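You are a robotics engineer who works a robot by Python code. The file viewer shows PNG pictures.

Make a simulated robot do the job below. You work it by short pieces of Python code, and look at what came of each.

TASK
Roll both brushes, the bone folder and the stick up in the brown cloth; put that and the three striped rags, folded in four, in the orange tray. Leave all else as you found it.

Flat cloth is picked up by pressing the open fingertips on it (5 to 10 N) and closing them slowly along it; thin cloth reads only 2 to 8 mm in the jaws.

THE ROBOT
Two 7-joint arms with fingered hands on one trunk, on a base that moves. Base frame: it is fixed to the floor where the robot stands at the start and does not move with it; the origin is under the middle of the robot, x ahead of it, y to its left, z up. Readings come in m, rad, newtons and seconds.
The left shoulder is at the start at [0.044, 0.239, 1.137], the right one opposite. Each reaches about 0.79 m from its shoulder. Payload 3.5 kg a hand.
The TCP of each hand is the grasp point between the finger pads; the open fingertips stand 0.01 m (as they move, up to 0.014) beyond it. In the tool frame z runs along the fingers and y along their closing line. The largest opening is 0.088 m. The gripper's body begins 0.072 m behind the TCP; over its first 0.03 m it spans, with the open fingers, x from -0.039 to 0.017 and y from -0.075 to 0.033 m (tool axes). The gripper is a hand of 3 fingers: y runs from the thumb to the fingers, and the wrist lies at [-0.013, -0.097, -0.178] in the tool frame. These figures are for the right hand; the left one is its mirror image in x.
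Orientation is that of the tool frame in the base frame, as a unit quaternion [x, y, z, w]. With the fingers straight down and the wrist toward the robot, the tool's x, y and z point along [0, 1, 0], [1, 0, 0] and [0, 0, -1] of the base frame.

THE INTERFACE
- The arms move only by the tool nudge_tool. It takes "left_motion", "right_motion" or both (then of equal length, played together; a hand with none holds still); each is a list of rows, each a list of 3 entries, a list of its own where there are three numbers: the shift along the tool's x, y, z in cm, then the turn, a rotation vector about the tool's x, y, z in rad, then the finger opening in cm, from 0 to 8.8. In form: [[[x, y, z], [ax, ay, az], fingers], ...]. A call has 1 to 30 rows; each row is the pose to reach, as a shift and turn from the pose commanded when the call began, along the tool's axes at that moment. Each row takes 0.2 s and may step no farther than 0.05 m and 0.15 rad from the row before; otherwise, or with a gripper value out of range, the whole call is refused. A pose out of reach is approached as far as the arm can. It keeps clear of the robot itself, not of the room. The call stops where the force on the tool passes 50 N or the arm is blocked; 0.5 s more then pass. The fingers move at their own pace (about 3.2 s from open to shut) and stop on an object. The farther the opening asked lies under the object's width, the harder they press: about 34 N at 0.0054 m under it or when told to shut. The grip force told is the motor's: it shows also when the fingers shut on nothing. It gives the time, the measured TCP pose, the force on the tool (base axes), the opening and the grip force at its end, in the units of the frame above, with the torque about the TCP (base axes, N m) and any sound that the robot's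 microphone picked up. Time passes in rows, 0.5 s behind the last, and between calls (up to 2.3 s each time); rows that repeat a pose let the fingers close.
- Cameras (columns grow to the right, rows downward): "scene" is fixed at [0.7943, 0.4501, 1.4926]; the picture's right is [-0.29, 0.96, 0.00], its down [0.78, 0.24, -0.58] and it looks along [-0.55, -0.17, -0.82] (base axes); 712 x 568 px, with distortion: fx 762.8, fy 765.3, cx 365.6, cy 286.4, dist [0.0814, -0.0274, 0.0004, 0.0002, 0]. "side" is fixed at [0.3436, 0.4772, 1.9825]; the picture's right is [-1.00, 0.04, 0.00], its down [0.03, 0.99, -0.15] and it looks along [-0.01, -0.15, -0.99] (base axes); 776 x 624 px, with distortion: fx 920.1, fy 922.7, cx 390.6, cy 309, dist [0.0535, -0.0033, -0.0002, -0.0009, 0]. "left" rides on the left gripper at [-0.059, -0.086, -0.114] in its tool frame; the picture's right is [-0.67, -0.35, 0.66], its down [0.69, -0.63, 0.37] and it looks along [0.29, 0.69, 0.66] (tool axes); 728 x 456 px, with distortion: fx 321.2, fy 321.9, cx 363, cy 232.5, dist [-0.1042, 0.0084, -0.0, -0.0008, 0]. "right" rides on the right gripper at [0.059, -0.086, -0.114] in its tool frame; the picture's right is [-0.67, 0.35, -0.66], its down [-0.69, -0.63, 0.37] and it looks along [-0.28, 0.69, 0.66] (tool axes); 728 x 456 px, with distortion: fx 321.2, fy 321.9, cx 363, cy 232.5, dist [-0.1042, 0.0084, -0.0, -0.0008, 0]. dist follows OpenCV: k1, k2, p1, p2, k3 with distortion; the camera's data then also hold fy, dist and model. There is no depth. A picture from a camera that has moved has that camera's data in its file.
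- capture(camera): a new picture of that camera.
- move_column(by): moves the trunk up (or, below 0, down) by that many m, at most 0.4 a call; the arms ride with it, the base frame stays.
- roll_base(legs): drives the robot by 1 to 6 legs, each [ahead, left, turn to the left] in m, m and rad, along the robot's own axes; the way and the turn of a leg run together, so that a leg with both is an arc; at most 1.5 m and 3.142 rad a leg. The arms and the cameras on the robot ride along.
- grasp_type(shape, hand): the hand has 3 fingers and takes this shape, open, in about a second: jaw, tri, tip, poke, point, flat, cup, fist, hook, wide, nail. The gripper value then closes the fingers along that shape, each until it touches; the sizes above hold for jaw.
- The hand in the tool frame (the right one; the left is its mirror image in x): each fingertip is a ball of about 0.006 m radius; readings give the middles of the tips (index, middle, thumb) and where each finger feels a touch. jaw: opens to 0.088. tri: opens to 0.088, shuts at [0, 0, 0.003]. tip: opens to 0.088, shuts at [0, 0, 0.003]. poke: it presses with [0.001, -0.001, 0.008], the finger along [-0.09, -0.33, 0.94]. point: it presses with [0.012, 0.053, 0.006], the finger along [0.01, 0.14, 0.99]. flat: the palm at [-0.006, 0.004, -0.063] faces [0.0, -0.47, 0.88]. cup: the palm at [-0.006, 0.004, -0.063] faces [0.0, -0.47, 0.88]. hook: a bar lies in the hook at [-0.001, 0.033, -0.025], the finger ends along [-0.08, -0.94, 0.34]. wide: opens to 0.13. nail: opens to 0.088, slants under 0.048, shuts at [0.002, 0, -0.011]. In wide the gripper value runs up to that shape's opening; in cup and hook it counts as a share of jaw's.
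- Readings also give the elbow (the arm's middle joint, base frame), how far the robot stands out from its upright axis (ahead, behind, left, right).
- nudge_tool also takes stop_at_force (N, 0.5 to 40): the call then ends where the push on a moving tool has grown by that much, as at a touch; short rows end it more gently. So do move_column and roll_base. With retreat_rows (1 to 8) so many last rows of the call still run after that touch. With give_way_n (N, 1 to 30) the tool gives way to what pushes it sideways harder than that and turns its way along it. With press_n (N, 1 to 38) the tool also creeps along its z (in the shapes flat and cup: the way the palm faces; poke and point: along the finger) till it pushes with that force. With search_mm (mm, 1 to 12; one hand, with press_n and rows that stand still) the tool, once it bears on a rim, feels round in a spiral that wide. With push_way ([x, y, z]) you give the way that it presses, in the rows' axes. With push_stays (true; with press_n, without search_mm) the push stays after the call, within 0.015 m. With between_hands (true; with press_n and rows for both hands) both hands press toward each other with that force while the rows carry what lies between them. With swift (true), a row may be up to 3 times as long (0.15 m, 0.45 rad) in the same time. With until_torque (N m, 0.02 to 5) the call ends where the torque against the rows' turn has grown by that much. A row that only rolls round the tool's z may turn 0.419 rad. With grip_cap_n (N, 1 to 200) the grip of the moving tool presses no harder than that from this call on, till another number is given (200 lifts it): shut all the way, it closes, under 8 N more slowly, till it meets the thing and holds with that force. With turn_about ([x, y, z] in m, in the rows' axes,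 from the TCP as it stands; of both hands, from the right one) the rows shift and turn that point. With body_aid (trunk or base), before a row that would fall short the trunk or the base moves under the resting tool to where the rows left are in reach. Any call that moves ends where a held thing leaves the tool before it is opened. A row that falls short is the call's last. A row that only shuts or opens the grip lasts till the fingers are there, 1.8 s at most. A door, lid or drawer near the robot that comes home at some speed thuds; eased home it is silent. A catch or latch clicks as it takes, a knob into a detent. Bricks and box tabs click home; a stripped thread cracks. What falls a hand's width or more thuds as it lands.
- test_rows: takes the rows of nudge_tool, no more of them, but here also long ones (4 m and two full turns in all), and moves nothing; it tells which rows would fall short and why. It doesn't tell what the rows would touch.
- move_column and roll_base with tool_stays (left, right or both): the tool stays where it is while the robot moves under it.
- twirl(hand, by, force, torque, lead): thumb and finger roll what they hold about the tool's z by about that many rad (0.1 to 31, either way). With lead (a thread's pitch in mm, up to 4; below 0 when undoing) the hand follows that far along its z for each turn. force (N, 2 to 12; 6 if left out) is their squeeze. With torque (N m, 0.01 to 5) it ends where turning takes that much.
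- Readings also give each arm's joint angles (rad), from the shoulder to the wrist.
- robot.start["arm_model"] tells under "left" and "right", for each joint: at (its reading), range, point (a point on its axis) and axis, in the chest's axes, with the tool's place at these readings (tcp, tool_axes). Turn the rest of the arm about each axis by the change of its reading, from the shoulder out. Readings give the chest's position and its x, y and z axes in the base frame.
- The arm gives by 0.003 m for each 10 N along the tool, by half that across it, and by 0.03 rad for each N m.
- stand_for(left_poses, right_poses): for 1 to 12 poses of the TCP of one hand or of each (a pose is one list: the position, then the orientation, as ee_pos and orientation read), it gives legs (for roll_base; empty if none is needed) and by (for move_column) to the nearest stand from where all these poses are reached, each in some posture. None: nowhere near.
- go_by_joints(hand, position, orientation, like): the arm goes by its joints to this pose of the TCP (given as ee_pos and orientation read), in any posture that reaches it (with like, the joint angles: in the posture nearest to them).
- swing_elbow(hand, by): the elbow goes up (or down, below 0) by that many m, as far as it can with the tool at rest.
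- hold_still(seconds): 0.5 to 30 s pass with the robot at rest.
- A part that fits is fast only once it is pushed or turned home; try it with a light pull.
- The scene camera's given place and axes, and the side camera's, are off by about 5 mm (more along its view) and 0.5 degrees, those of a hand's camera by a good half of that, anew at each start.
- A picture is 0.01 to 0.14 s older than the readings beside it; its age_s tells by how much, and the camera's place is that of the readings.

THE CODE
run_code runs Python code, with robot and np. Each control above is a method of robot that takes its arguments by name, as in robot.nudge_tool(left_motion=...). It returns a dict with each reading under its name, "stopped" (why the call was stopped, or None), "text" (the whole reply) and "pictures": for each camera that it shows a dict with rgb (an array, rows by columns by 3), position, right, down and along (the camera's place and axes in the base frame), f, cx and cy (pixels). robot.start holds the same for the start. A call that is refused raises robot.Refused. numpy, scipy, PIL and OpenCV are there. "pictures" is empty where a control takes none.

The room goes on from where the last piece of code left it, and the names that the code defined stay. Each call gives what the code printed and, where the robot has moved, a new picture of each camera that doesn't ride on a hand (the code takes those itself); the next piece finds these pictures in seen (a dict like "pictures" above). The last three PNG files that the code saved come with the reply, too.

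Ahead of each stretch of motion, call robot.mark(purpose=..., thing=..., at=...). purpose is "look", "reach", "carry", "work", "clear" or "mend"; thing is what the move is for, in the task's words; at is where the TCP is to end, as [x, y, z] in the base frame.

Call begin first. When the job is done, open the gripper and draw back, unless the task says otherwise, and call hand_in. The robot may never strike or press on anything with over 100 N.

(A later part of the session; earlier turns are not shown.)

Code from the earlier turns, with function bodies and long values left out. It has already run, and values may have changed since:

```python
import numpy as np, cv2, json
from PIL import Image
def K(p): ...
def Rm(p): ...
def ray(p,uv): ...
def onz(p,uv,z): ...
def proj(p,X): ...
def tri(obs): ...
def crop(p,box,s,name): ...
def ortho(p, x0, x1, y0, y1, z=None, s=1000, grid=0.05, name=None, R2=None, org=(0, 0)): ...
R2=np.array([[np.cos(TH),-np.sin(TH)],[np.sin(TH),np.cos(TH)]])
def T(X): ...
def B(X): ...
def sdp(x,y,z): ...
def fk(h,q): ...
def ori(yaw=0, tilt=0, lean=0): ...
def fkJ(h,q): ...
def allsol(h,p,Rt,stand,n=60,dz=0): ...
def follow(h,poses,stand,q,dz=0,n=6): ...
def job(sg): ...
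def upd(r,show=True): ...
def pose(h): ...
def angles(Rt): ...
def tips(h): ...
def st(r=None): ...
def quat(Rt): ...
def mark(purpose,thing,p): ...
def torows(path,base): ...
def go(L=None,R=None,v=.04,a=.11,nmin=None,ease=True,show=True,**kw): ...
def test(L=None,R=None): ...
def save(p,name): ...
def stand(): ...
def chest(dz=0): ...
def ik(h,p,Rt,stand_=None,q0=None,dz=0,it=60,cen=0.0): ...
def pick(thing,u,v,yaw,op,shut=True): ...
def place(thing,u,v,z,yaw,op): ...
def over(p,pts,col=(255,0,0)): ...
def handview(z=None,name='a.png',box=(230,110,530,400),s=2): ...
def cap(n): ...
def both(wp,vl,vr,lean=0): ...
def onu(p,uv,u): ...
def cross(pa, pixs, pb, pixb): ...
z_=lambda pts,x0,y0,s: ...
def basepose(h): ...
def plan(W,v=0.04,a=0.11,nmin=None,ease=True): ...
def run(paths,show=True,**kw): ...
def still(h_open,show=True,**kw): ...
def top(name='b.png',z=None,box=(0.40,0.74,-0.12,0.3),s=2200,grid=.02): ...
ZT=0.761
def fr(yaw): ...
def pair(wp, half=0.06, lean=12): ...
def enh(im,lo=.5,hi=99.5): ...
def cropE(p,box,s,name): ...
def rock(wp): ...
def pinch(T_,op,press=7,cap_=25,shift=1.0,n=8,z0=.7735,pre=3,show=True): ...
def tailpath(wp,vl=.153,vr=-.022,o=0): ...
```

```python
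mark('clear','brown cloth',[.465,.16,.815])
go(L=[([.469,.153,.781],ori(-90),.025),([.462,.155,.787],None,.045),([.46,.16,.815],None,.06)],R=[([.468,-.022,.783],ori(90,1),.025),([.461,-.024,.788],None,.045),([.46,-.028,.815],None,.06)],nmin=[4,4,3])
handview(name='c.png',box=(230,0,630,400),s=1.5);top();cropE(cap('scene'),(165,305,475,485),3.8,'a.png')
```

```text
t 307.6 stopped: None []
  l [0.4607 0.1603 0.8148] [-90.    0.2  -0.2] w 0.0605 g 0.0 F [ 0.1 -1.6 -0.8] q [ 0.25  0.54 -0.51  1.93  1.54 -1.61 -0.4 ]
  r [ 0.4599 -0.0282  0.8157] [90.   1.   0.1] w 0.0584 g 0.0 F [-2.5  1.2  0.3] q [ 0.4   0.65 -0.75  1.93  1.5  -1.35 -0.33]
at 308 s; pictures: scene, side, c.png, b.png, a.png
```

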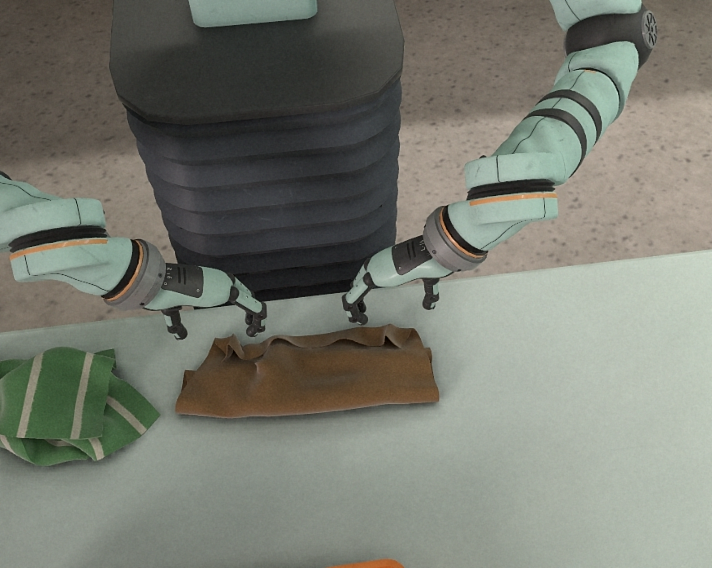

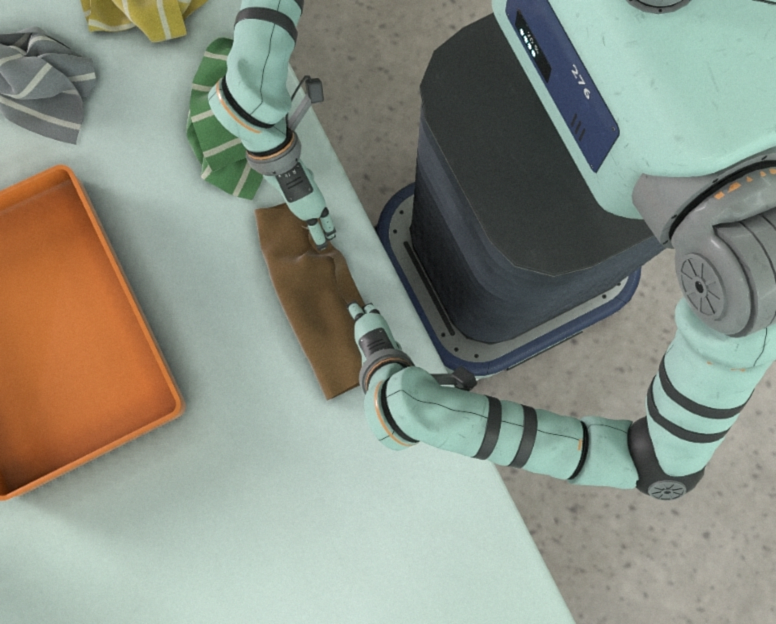

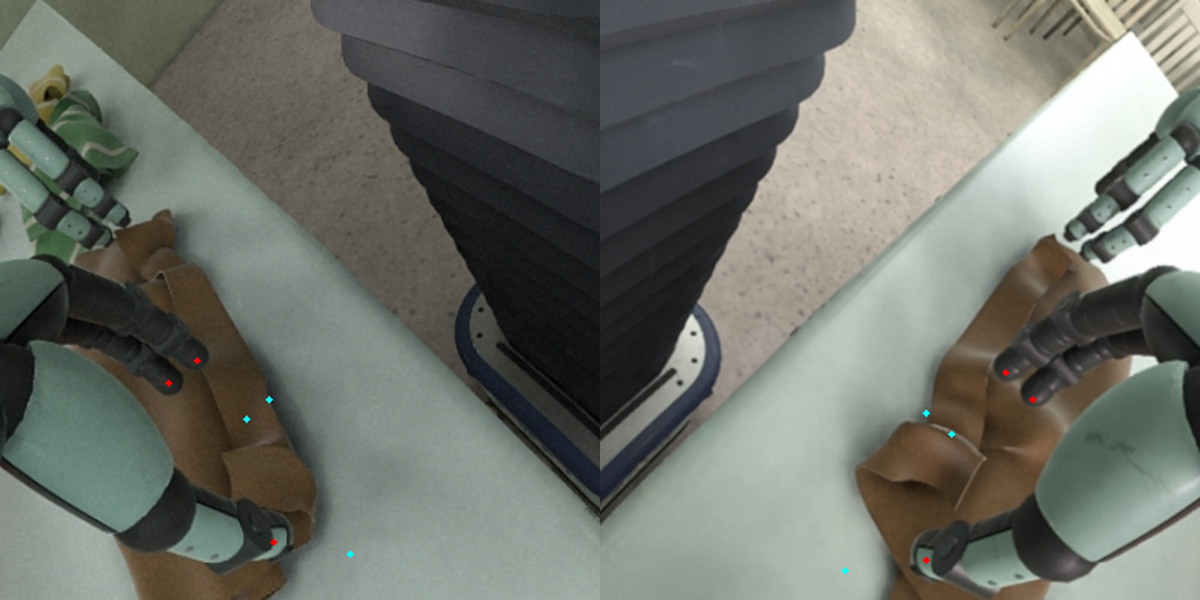

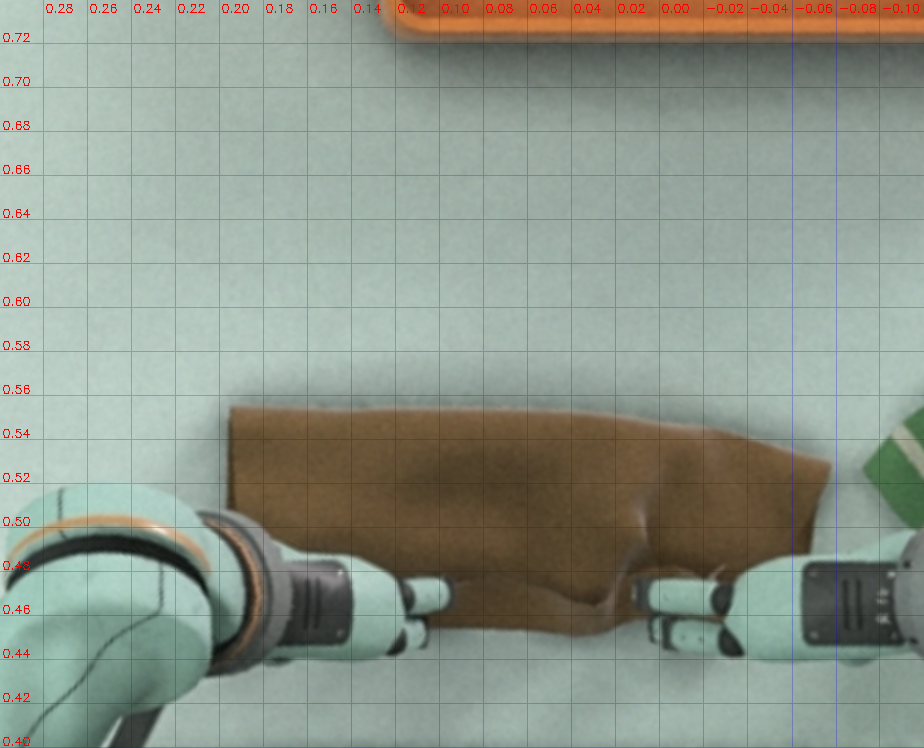

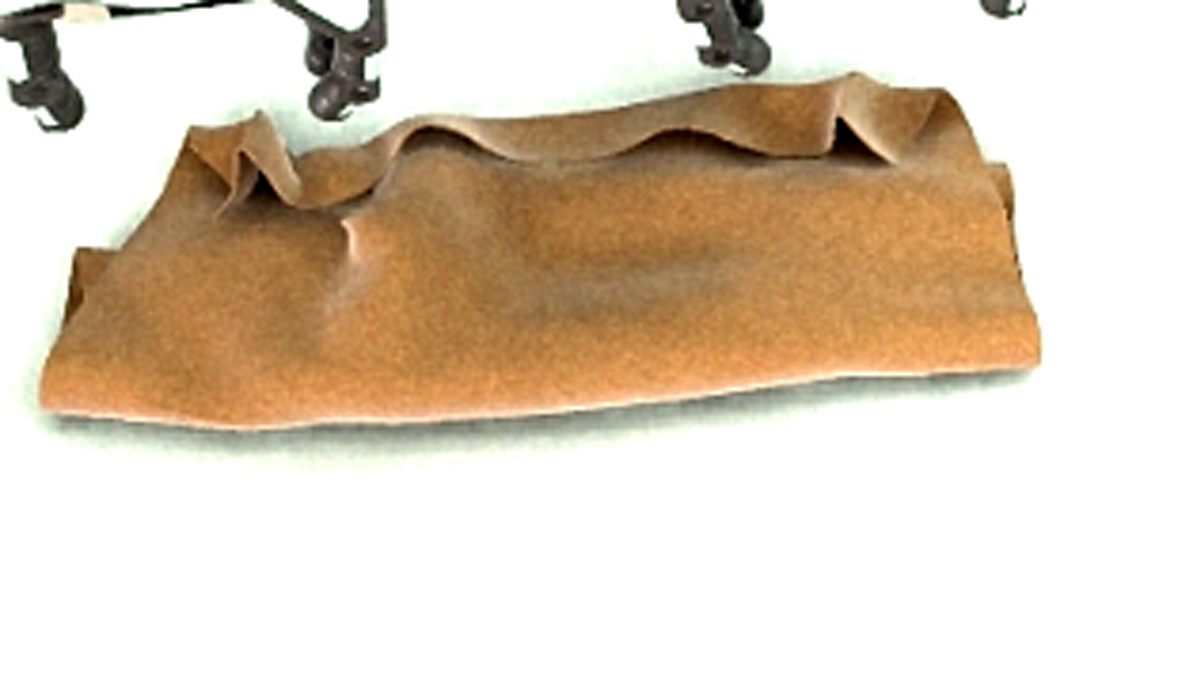

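```python
ps=cap('scene'); save(ps,'scene.png')
pd=cap('side'); save(pd,'side.png')
st()
```

```text
  l [0.4607 0.1603 0.8148] [-90.    0.2  -0.2] w 0.0605 g 0.0 F [ 0.1 -1.6 -0.8] q [ 0.25  0.54 -0.51  1.93  1.54 -1.61 -0.4 ]
  r [ 0.4599 -0.0282  0.8157] [90.   1.   0.1] w 0.0584 g 0.0 F [-2.5  1.2  0.3] q [ 0.4   0.65 -0.75  1.93  1.5  -1.35 -0.33]
at 308 s; pictures: scene.png, side.png
```

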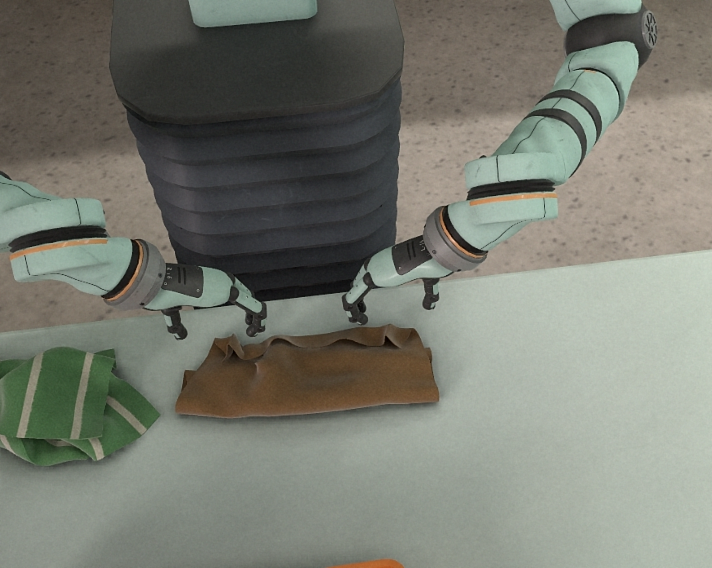

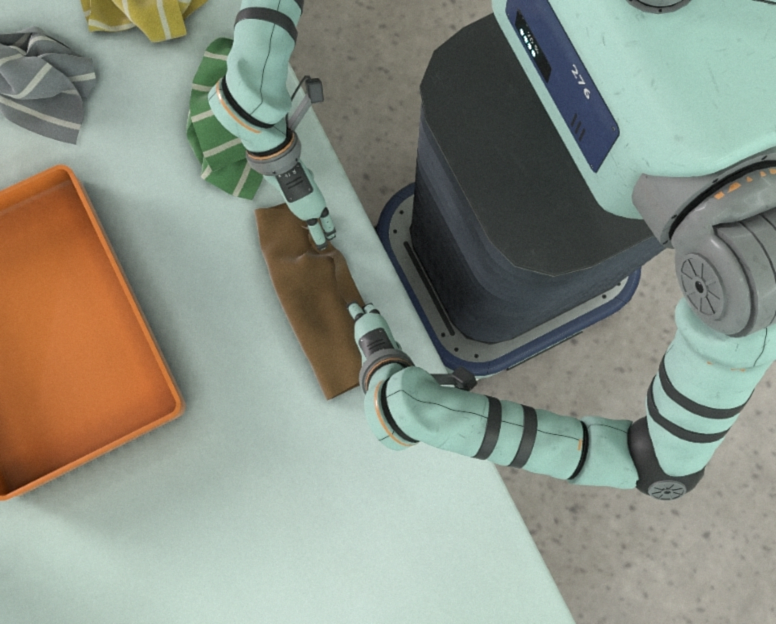

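```python
pl=cap('left');pr=cap('right')
Image.fromarray(np.vstack([cv2.resize(pl['rgb'],None,fx=1.5,fy=1.5),cv2.resize(pr['rgb'],None,fx=1.5,fy=1.5)])).save('a.png')
crop(ps,(150,290,470,440),4,'b.png')
ortho(ps,0.40,0.62,-0.12,0.24,z=ZT+.012,s=3000,name='c.png',R2=R2,grid=.02)
```

```text
at 308 s; pictures: a.png, b.png, c.png
```

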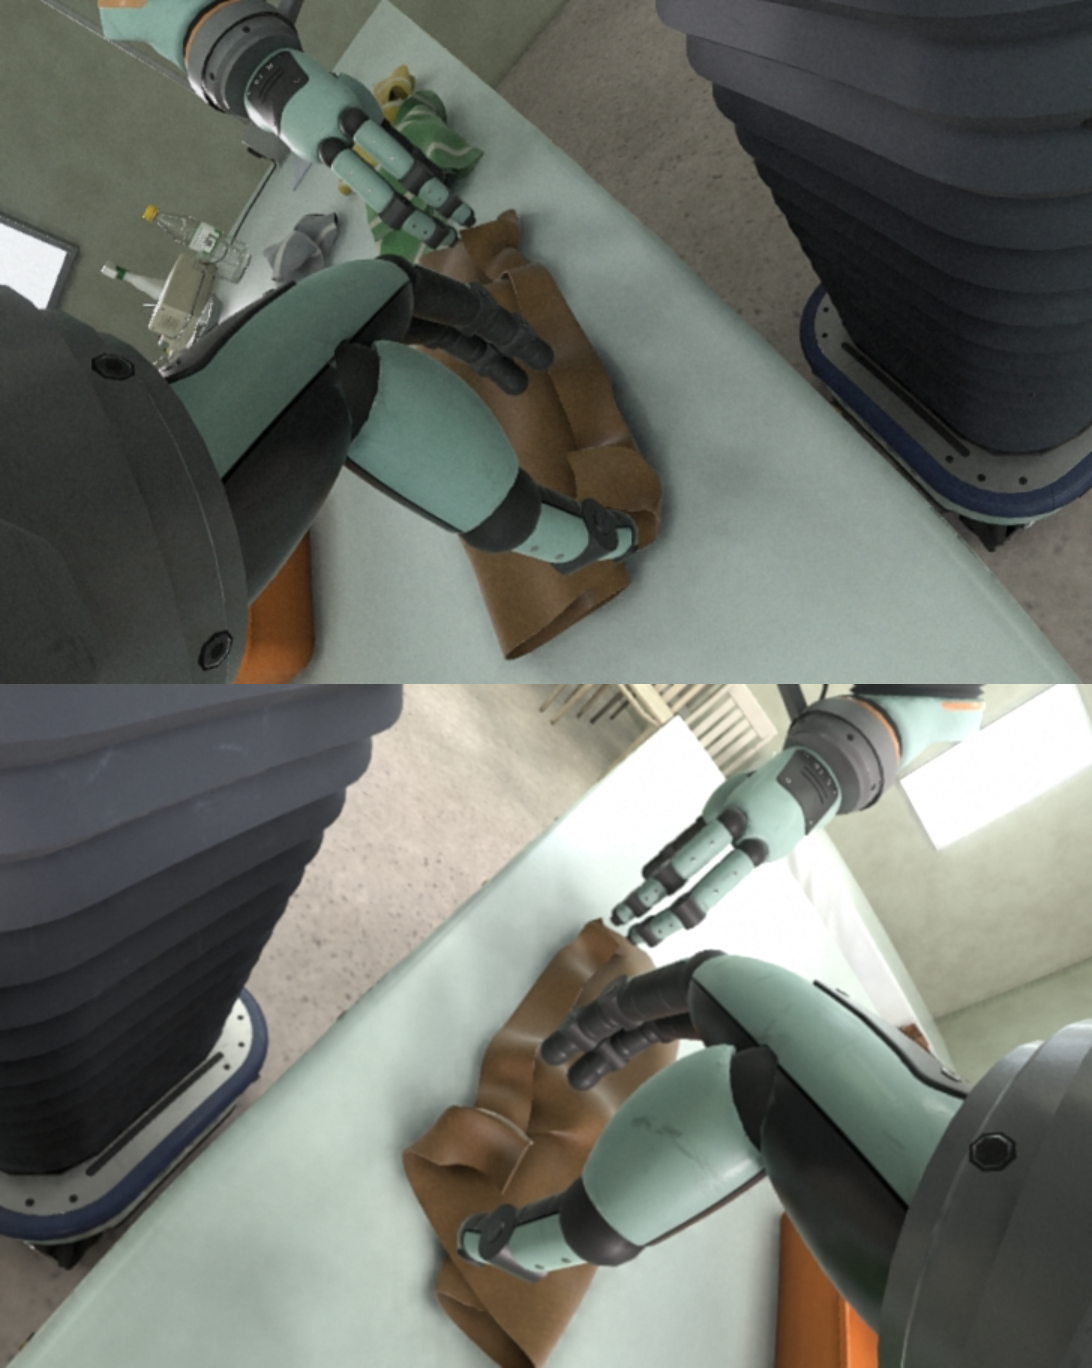

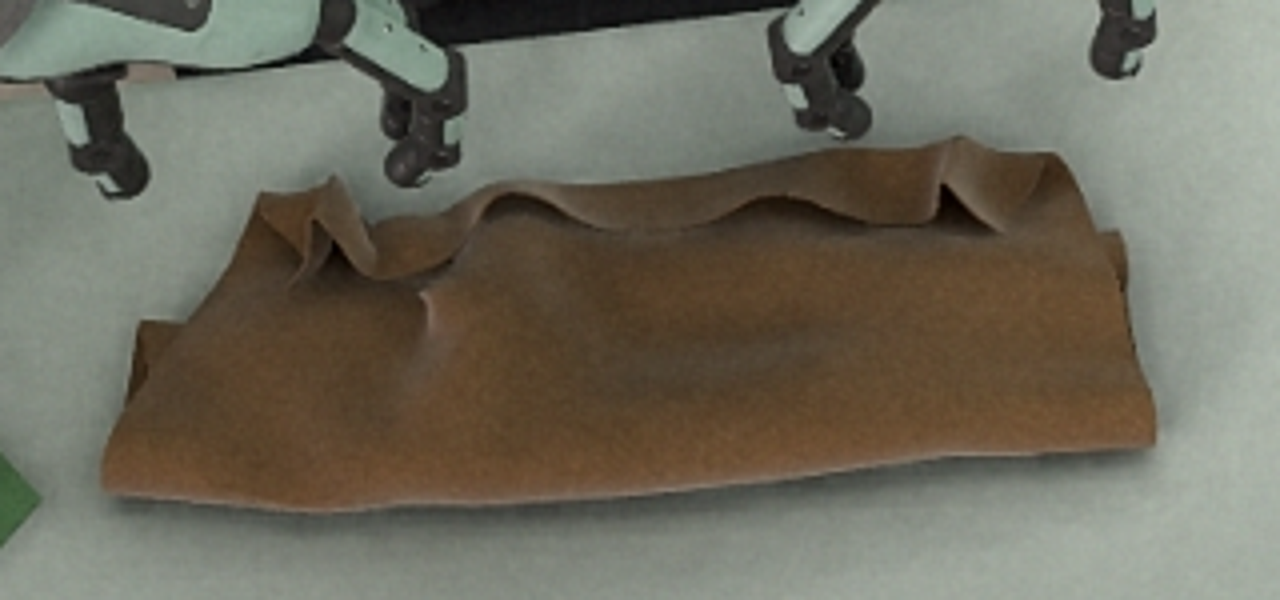

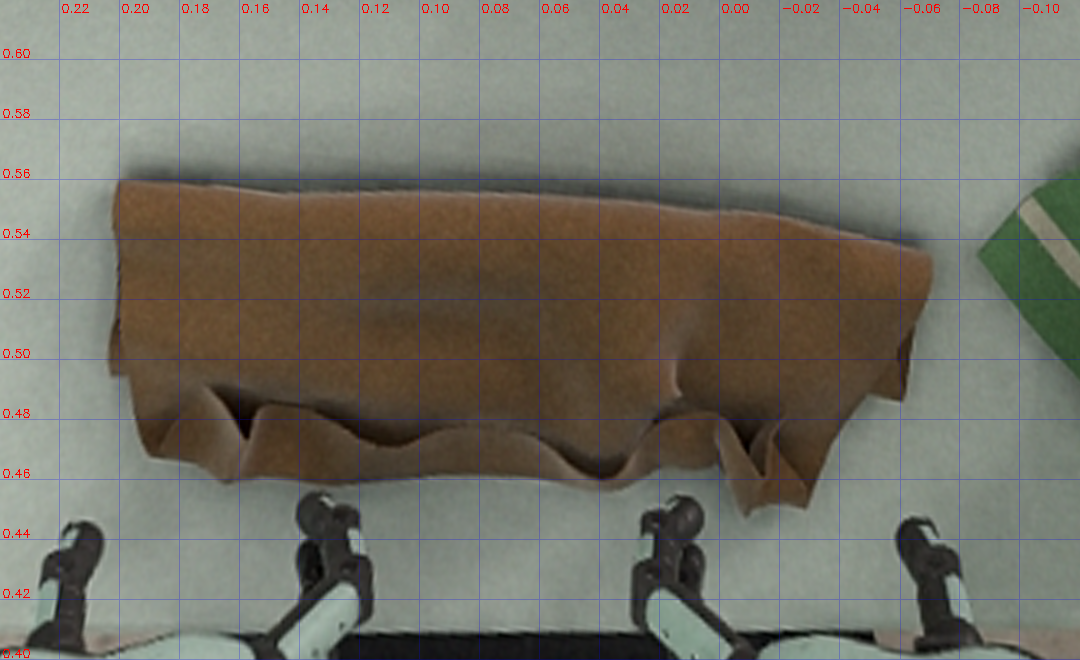

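```python
cropE(pl,(290,120,470,450),4,'a.png') if False else None
crop(pl,(290,130,470,450),4,'a.png'); crop(pr,(250,140,430,456),4,'b.png'); crop(pd,(240,190,400,410),5,'c.png')
```

```text
at 308 s; pictures: a.png, b.png, c.png
```

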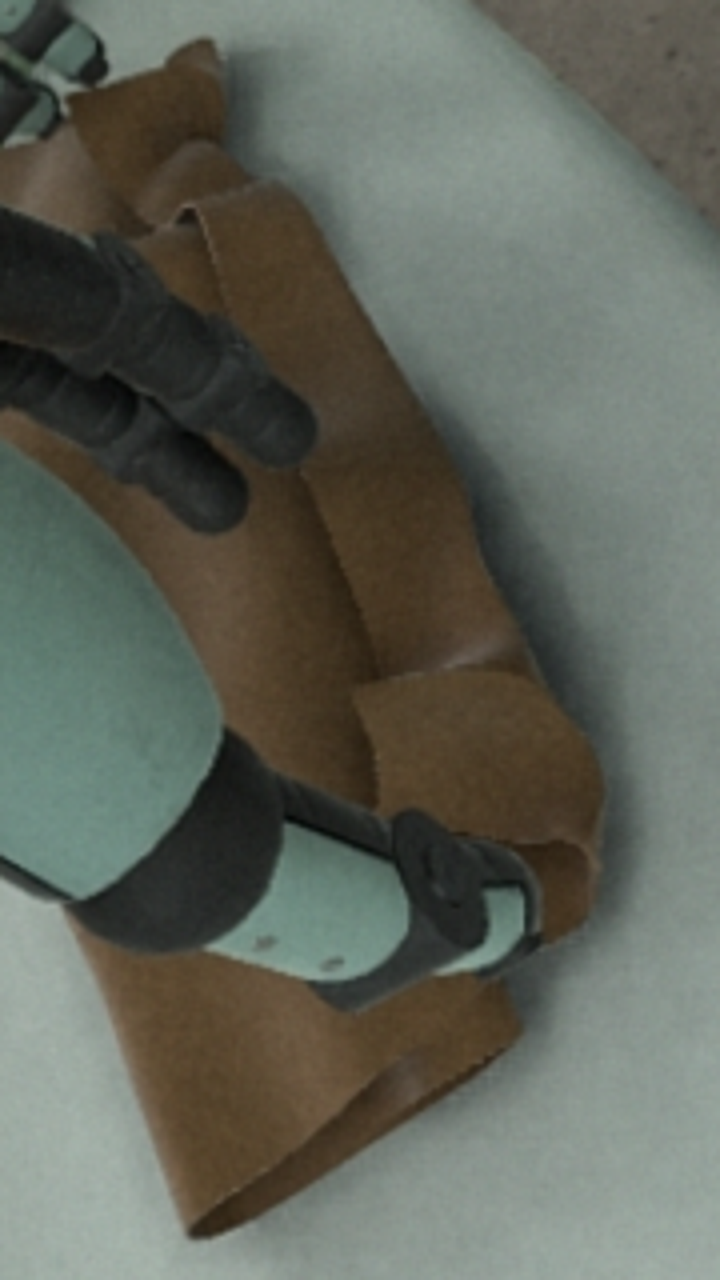

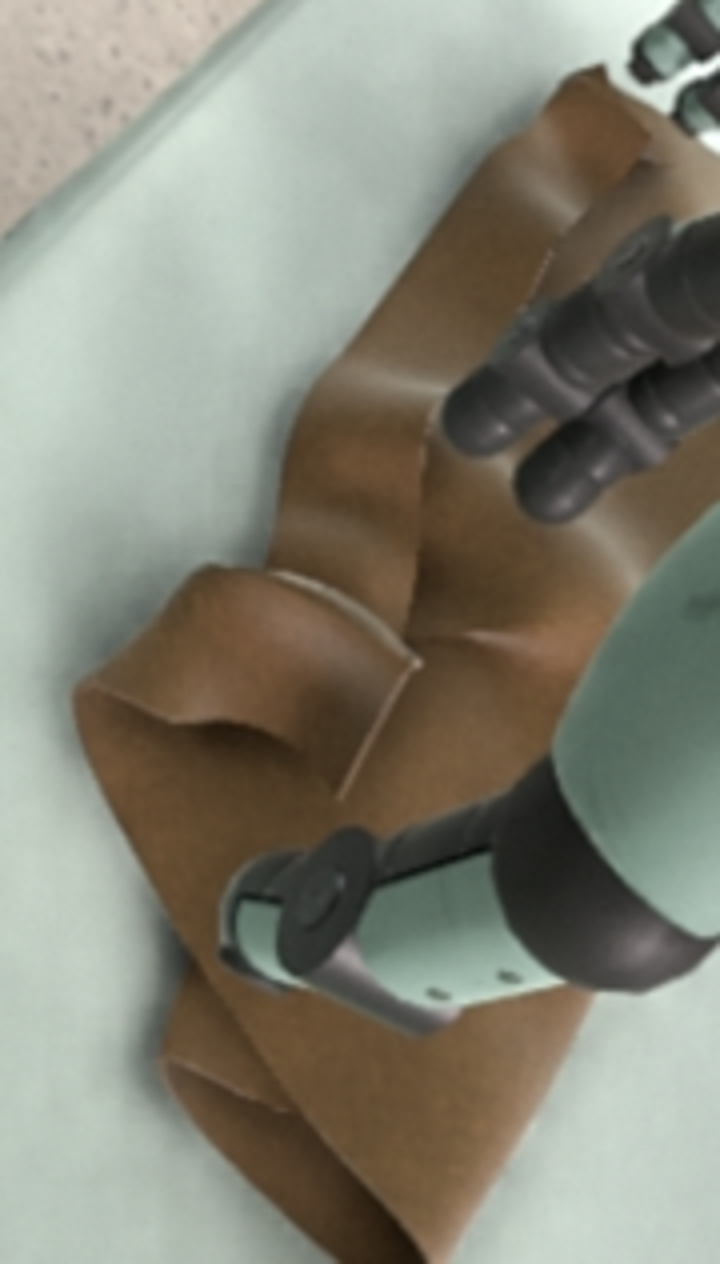

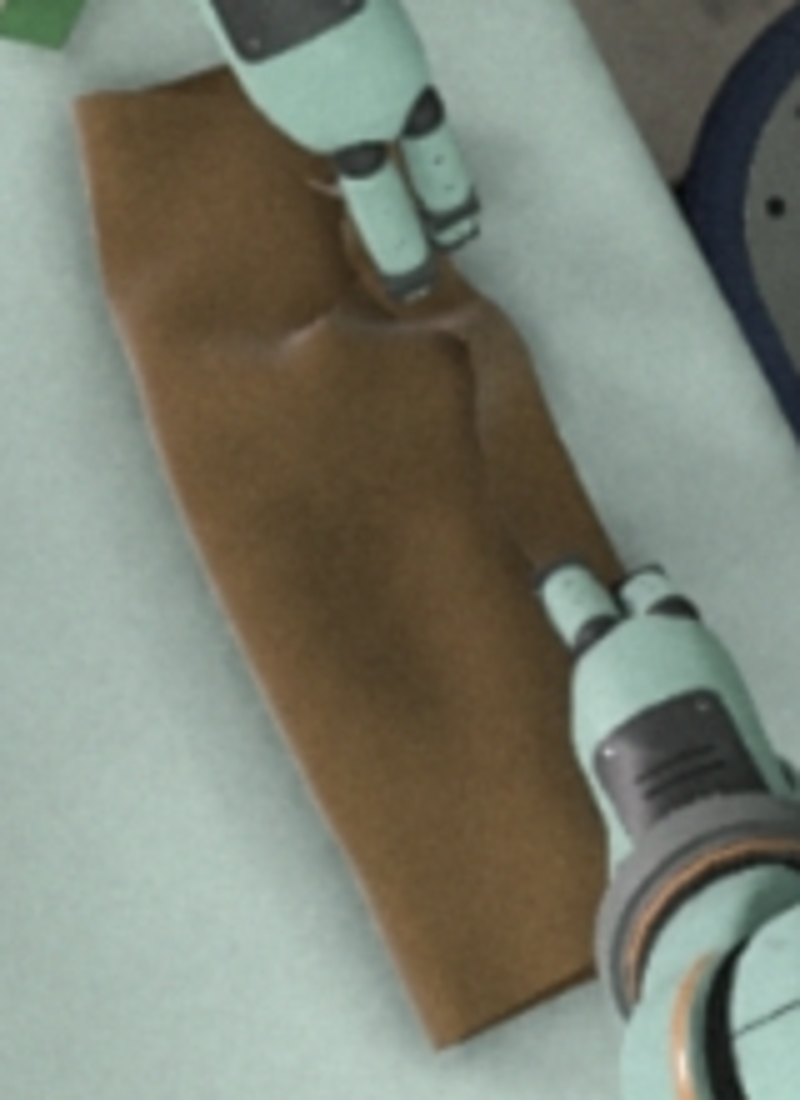

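```python
sc=lambda x,y:(150+x/4-.5,290+y/4-.5)
lc=lambda x,y:(290+x/4-.5,130+y/4-.5)
rc=lambda x,y:(250+x/4-.5,140+y/4-.5)
dc=lambda x,y:(240+x/5-.5,190+y/5-.5)
def tt(name,obs):
    X,e=tri([(p,np.array(uv)) for p,uv in obs]);print(name,T(X).round(4),e)
tt('L pleat apex',[(ps,sc(943,183)),(pl,lc(355,688))])
tt('R pleat apex',[(ps,sc(318,218)),(pr,rc(420,662))])
tt('R corner',[(ps,sc(290,288)),(pr,rc(340,798))])
tt('R fold end',[(ps,sc(260,193)),(pr,rc(78,690))])
tt('R pleat near',[(ps,sc(333,178)),(pr,rc(205,567))])
tt('bulge1',[(ps,sc(500,196)),(pl,lc(195,207)),(pd,dc(468,335))])
tt('bulge2',[(ps,sc(785,197)),(pl,lc(303,470))])
tt('L far end',[(ps,sc(1155,440)),(pl,lc(190,1238)),(pd,dc(440,1050))])
tt('L near end',[(ps,sc(1120,233)),(pl,lc(522,1030))])
tt('R near end',[(ps,sc(140,322)),(pr,rc(162,1058))])
tt('R far end',[(ps,sc(104,488)),(pd,dc(78,100))])
tt('ridge',[(ps,sc(425,293)),(pr,rc(475,635)),(pd,dc(335,315))])
print(tips('left').round(3),tips('right').round(3))
```

```text
L pleat apex [0.4778 0.152  0.7871] [array([-4.4, -2.7]), array([0.7, 9.9])]
R pleat apex [ 0.4738 -0.0113  0.7931] [array([-0.4,  0.4]), array([ 0.1, -1.1])]
R corner [ 0.4824 -0.023   0.7723] [array([-1.3,  1. ]), array([ 0.3, -3. ])]
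R fold end [ 0.4436 -0.0312  0.761 ] [array([-0.6,  0.5]), array([ 0.2, -1.5])]
R pleat near [ 0.447  -0.0091  0.7706] [array([ 0.1, -0.1]), array([-0. ,  0.2])]
bulge1 [0.4637 0.0327 0.7837] [array([-4.1, -2.5]), array([-0.3,  4. ]), array([0.8, 1.7])]
bulge2 [0.4718 0.1094 0.7819] [array([-4.3, -3.8]), array([0.3, 9.4])]
L far end [0.5543 0.1955 0.7695] [array([-5.8, -1.2]), array([ 0.5, 10.3]), array([0.1, 0.4])]
L near end [0.4888 0.1986 0.7665] [array([-5.7, -1.8]), array([ 1.8, 12.9])]
R near end [ 0.4807 -0.0645  0.7621] [array([-1.2,  0.6]), array([ 0.4, -2.7])]
R far end [ 0.5293 -0.0754  0.7662] [array([-3.8, -0.6]), array([0.8, 2.8])]
ridge [0.4914 0.0115 0.778 ] [array([-3.1,  0.5]), array([1.7, 0.7]), array([2. , 1.8])]
[[0.456 0.125 0.811]
 [0.47  0.124 0.812]
 [0.461 0.197 0.811]] [[ 0.455  0.007  0.814]
 [ 0.471  0.008  0.813]
 [ 0.46  -0.065  0.813]]
at 308 s; pictures: none, as the robot has not moved
```

```python
wp=[(.492,.812),(.501,.795),(.492,.7865),(.478,.781),(.462,.7765),(.447,.7745),(.432,.7745)]
W=tailpath(wp,vl=.134,vr=.011,o=.04)
r=test(**W)
```

```text
every row is in reach
left fingertips at the last pose, as now bent (base frame): [[0.345, 0.269, 0.771], [0.358, 0.273, 0.772], [0.32, 0.336, 0.772]]
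right fingertips at the last pose, as now bent (base frame): [[0.369, 0.222, 0.772], [0.382, 0.228, 0.772], [0.403, 0.158, 0.772]]
at 308 s; pictures: scene, side
```

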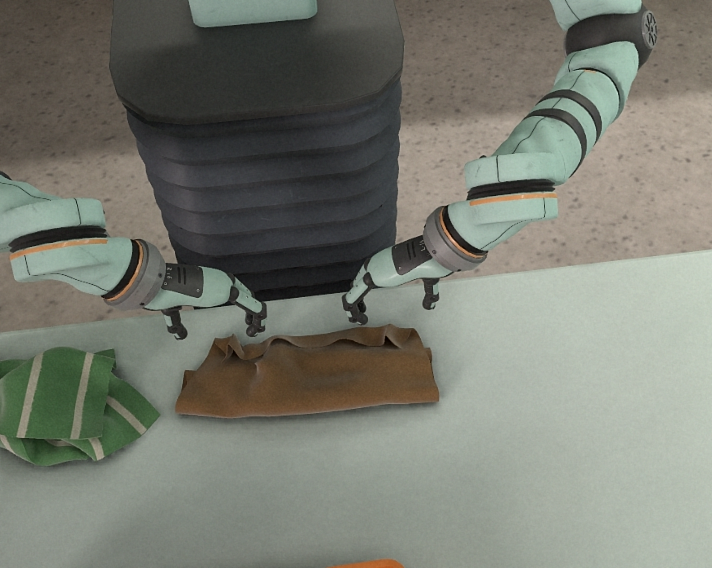

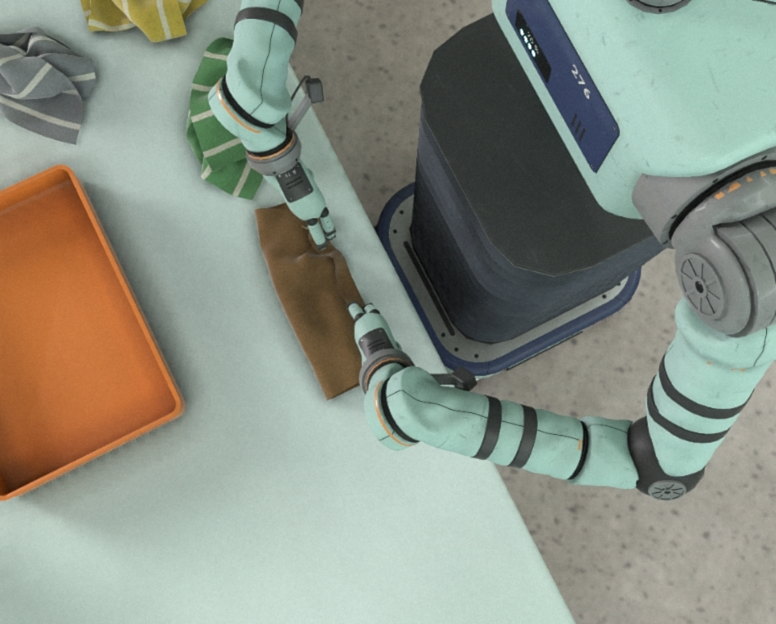

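```python
wp=[(.493,.810),(.498,.796),(.490,.789),(.477,.7835),(.462,.778),(.447,.775),(.432,.775)]
W=tailpath(wp,vl=.134,vr=.011,o=.04)
mark('work','brown cloth',(.432,.134,.775))
go(**W,v=.012,nmin=[3,1.5,1,1.2,1.2,1.2,1.2])
ps=cap('scene');crop(ps,(150,270,470,440),4,'b.png')
pl=cap('left');pr=cap('right')
Image.fromarray(np.hstack([cv2.resize(pl['rgb'][100:456,230:500],None,fx=2.5,fy=2.5),cv2.resize(pr['rgb'][100:456,228:498],None,fx=2.5,fy=2.5)])).save('a.png')
```

```text
t 310.8 stopped: None []
  l [0.4317 0.1339 0.7748] [-90.    0.1   0.4] w 0.0395 g 0.1 F [ 0.5 -0.6  1.1] q [ 0.17  0.45 -0.56  1.89  1.39 -1.54 -0.46]
  r [0.4319 0.0111 0.7744] [89.7  1.  -0.1] w 0.0399 g 0.1 F [-1.   0.  -0.1] q [ 0.34  0.52 -0.83  1.86  1.31 -1.29 -0.34]
at 312 s; pictures: scene, side, b.png, a.png
```

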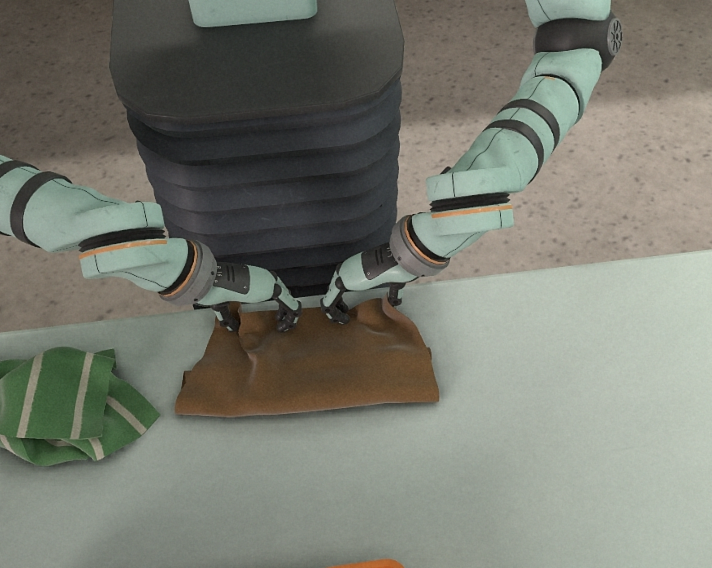

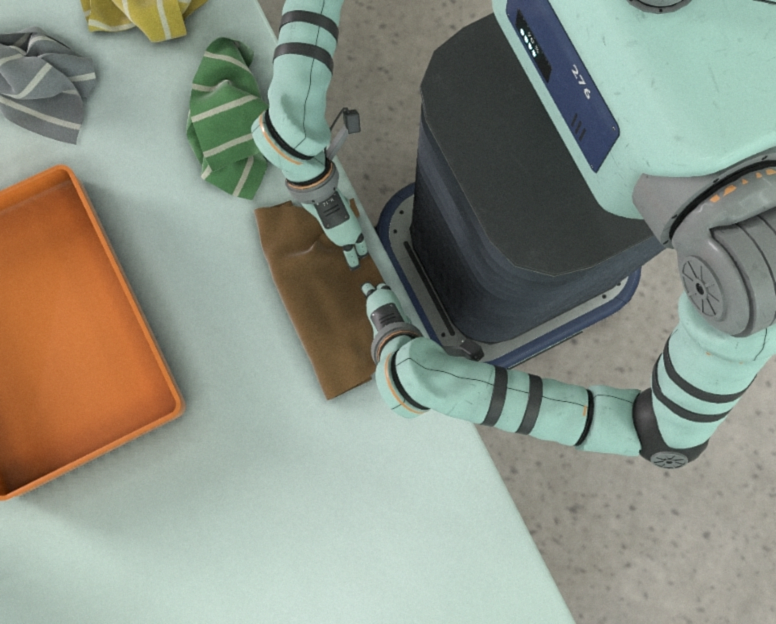

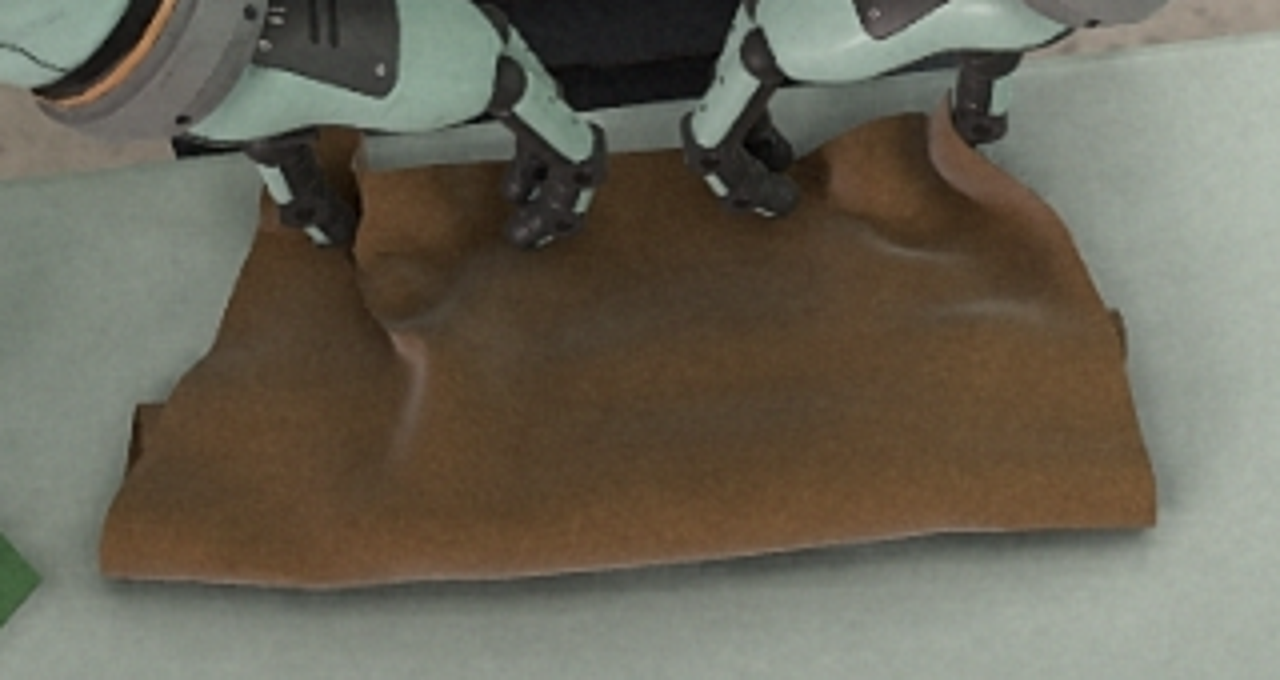

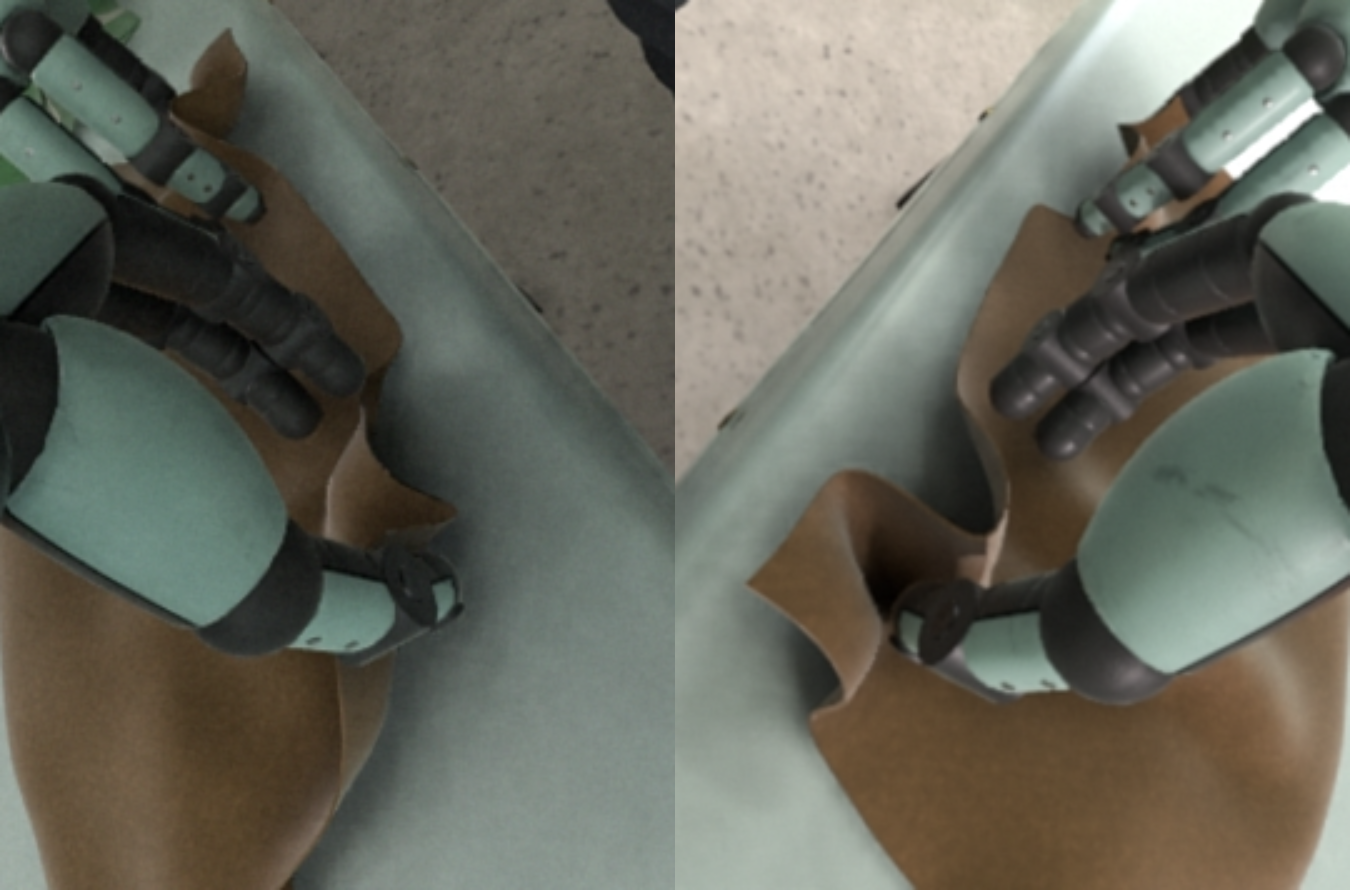

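```python
L=[([.429,.150,.776],ori(-90),.04),([.428,.175,.780],ori(-88),.04),([.455,.190,.815],ori(-70),.088),([.505,.185,.83],ori(-25),.088),([.522,.176,.80],ori(0),.088)]
R=[([.425,-.003,.776],ori(90,1),.04),([.420,-.028,.780],ori(88,1),.04),([.452,-.05,.815],ori(70),.088),([.497,-.05,.83],ori(25),.088),([.509,-.042,.80],ori(0),.088)]
r=test(L=L,R=R)
if 'every row' in r['text']:
    mark('reach','rolled brown cloth',(.522,.176,.772))
    go(L=L,R=R,v=.03,a=.12,nmin=[1.2,1.5,1,1,1])
    ps=cap('scene');crop(ps,(130,270,490,460),3.5,'b.png');handview(name='a.png',box=(230,110,560,456),s=2)
    print(tips('left').round(4),tips('right').round(4))
```

```text
every row is in reach
left fingertips at the last pose, as now bent (base frame): [[0.426, 0.385, 0.797], [0.42, 0.397, 0.798], [0.375, 0.367, 0.798]]
right fingertips at the last pose, as now bent (base frame): [[0.502, 0.191, 0.798], [0.508, 0.178, 0.798], [0.456, 0.164, 0.798]]
t 315.4 stopped: None []
  l [0.522  0.1761 0.8002] [-0.  -0.1 -0.4] w 0.0819 g 0.0 F [-0.4 -1.4  1.4] q [ 0.08  0.21 -0.49  1.99  0.32 -1.6   1.04]
  r [ 0.5092 -0.0419  0.8003] [-0.1  0.1 -0.1] w 0.0826 g 0.0 F [0.2 0.5 2.1] q [ 0.11  0.21 -0.62  1.98  0.28 -1.65  1.18]
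[[0.5682 0.1711 0.7965]
 [0.5719 0.1853 0.7968]
 [0.4718 0.1759 0.7994]] [[ 0.5582 -0.0371  0.7985]
 [ 0.5583 -0.052   0.7971]
 [ 0.4594 -0.0419  0.7988]]
at 318 s; pictures: scene, side, b.png, a.png
```

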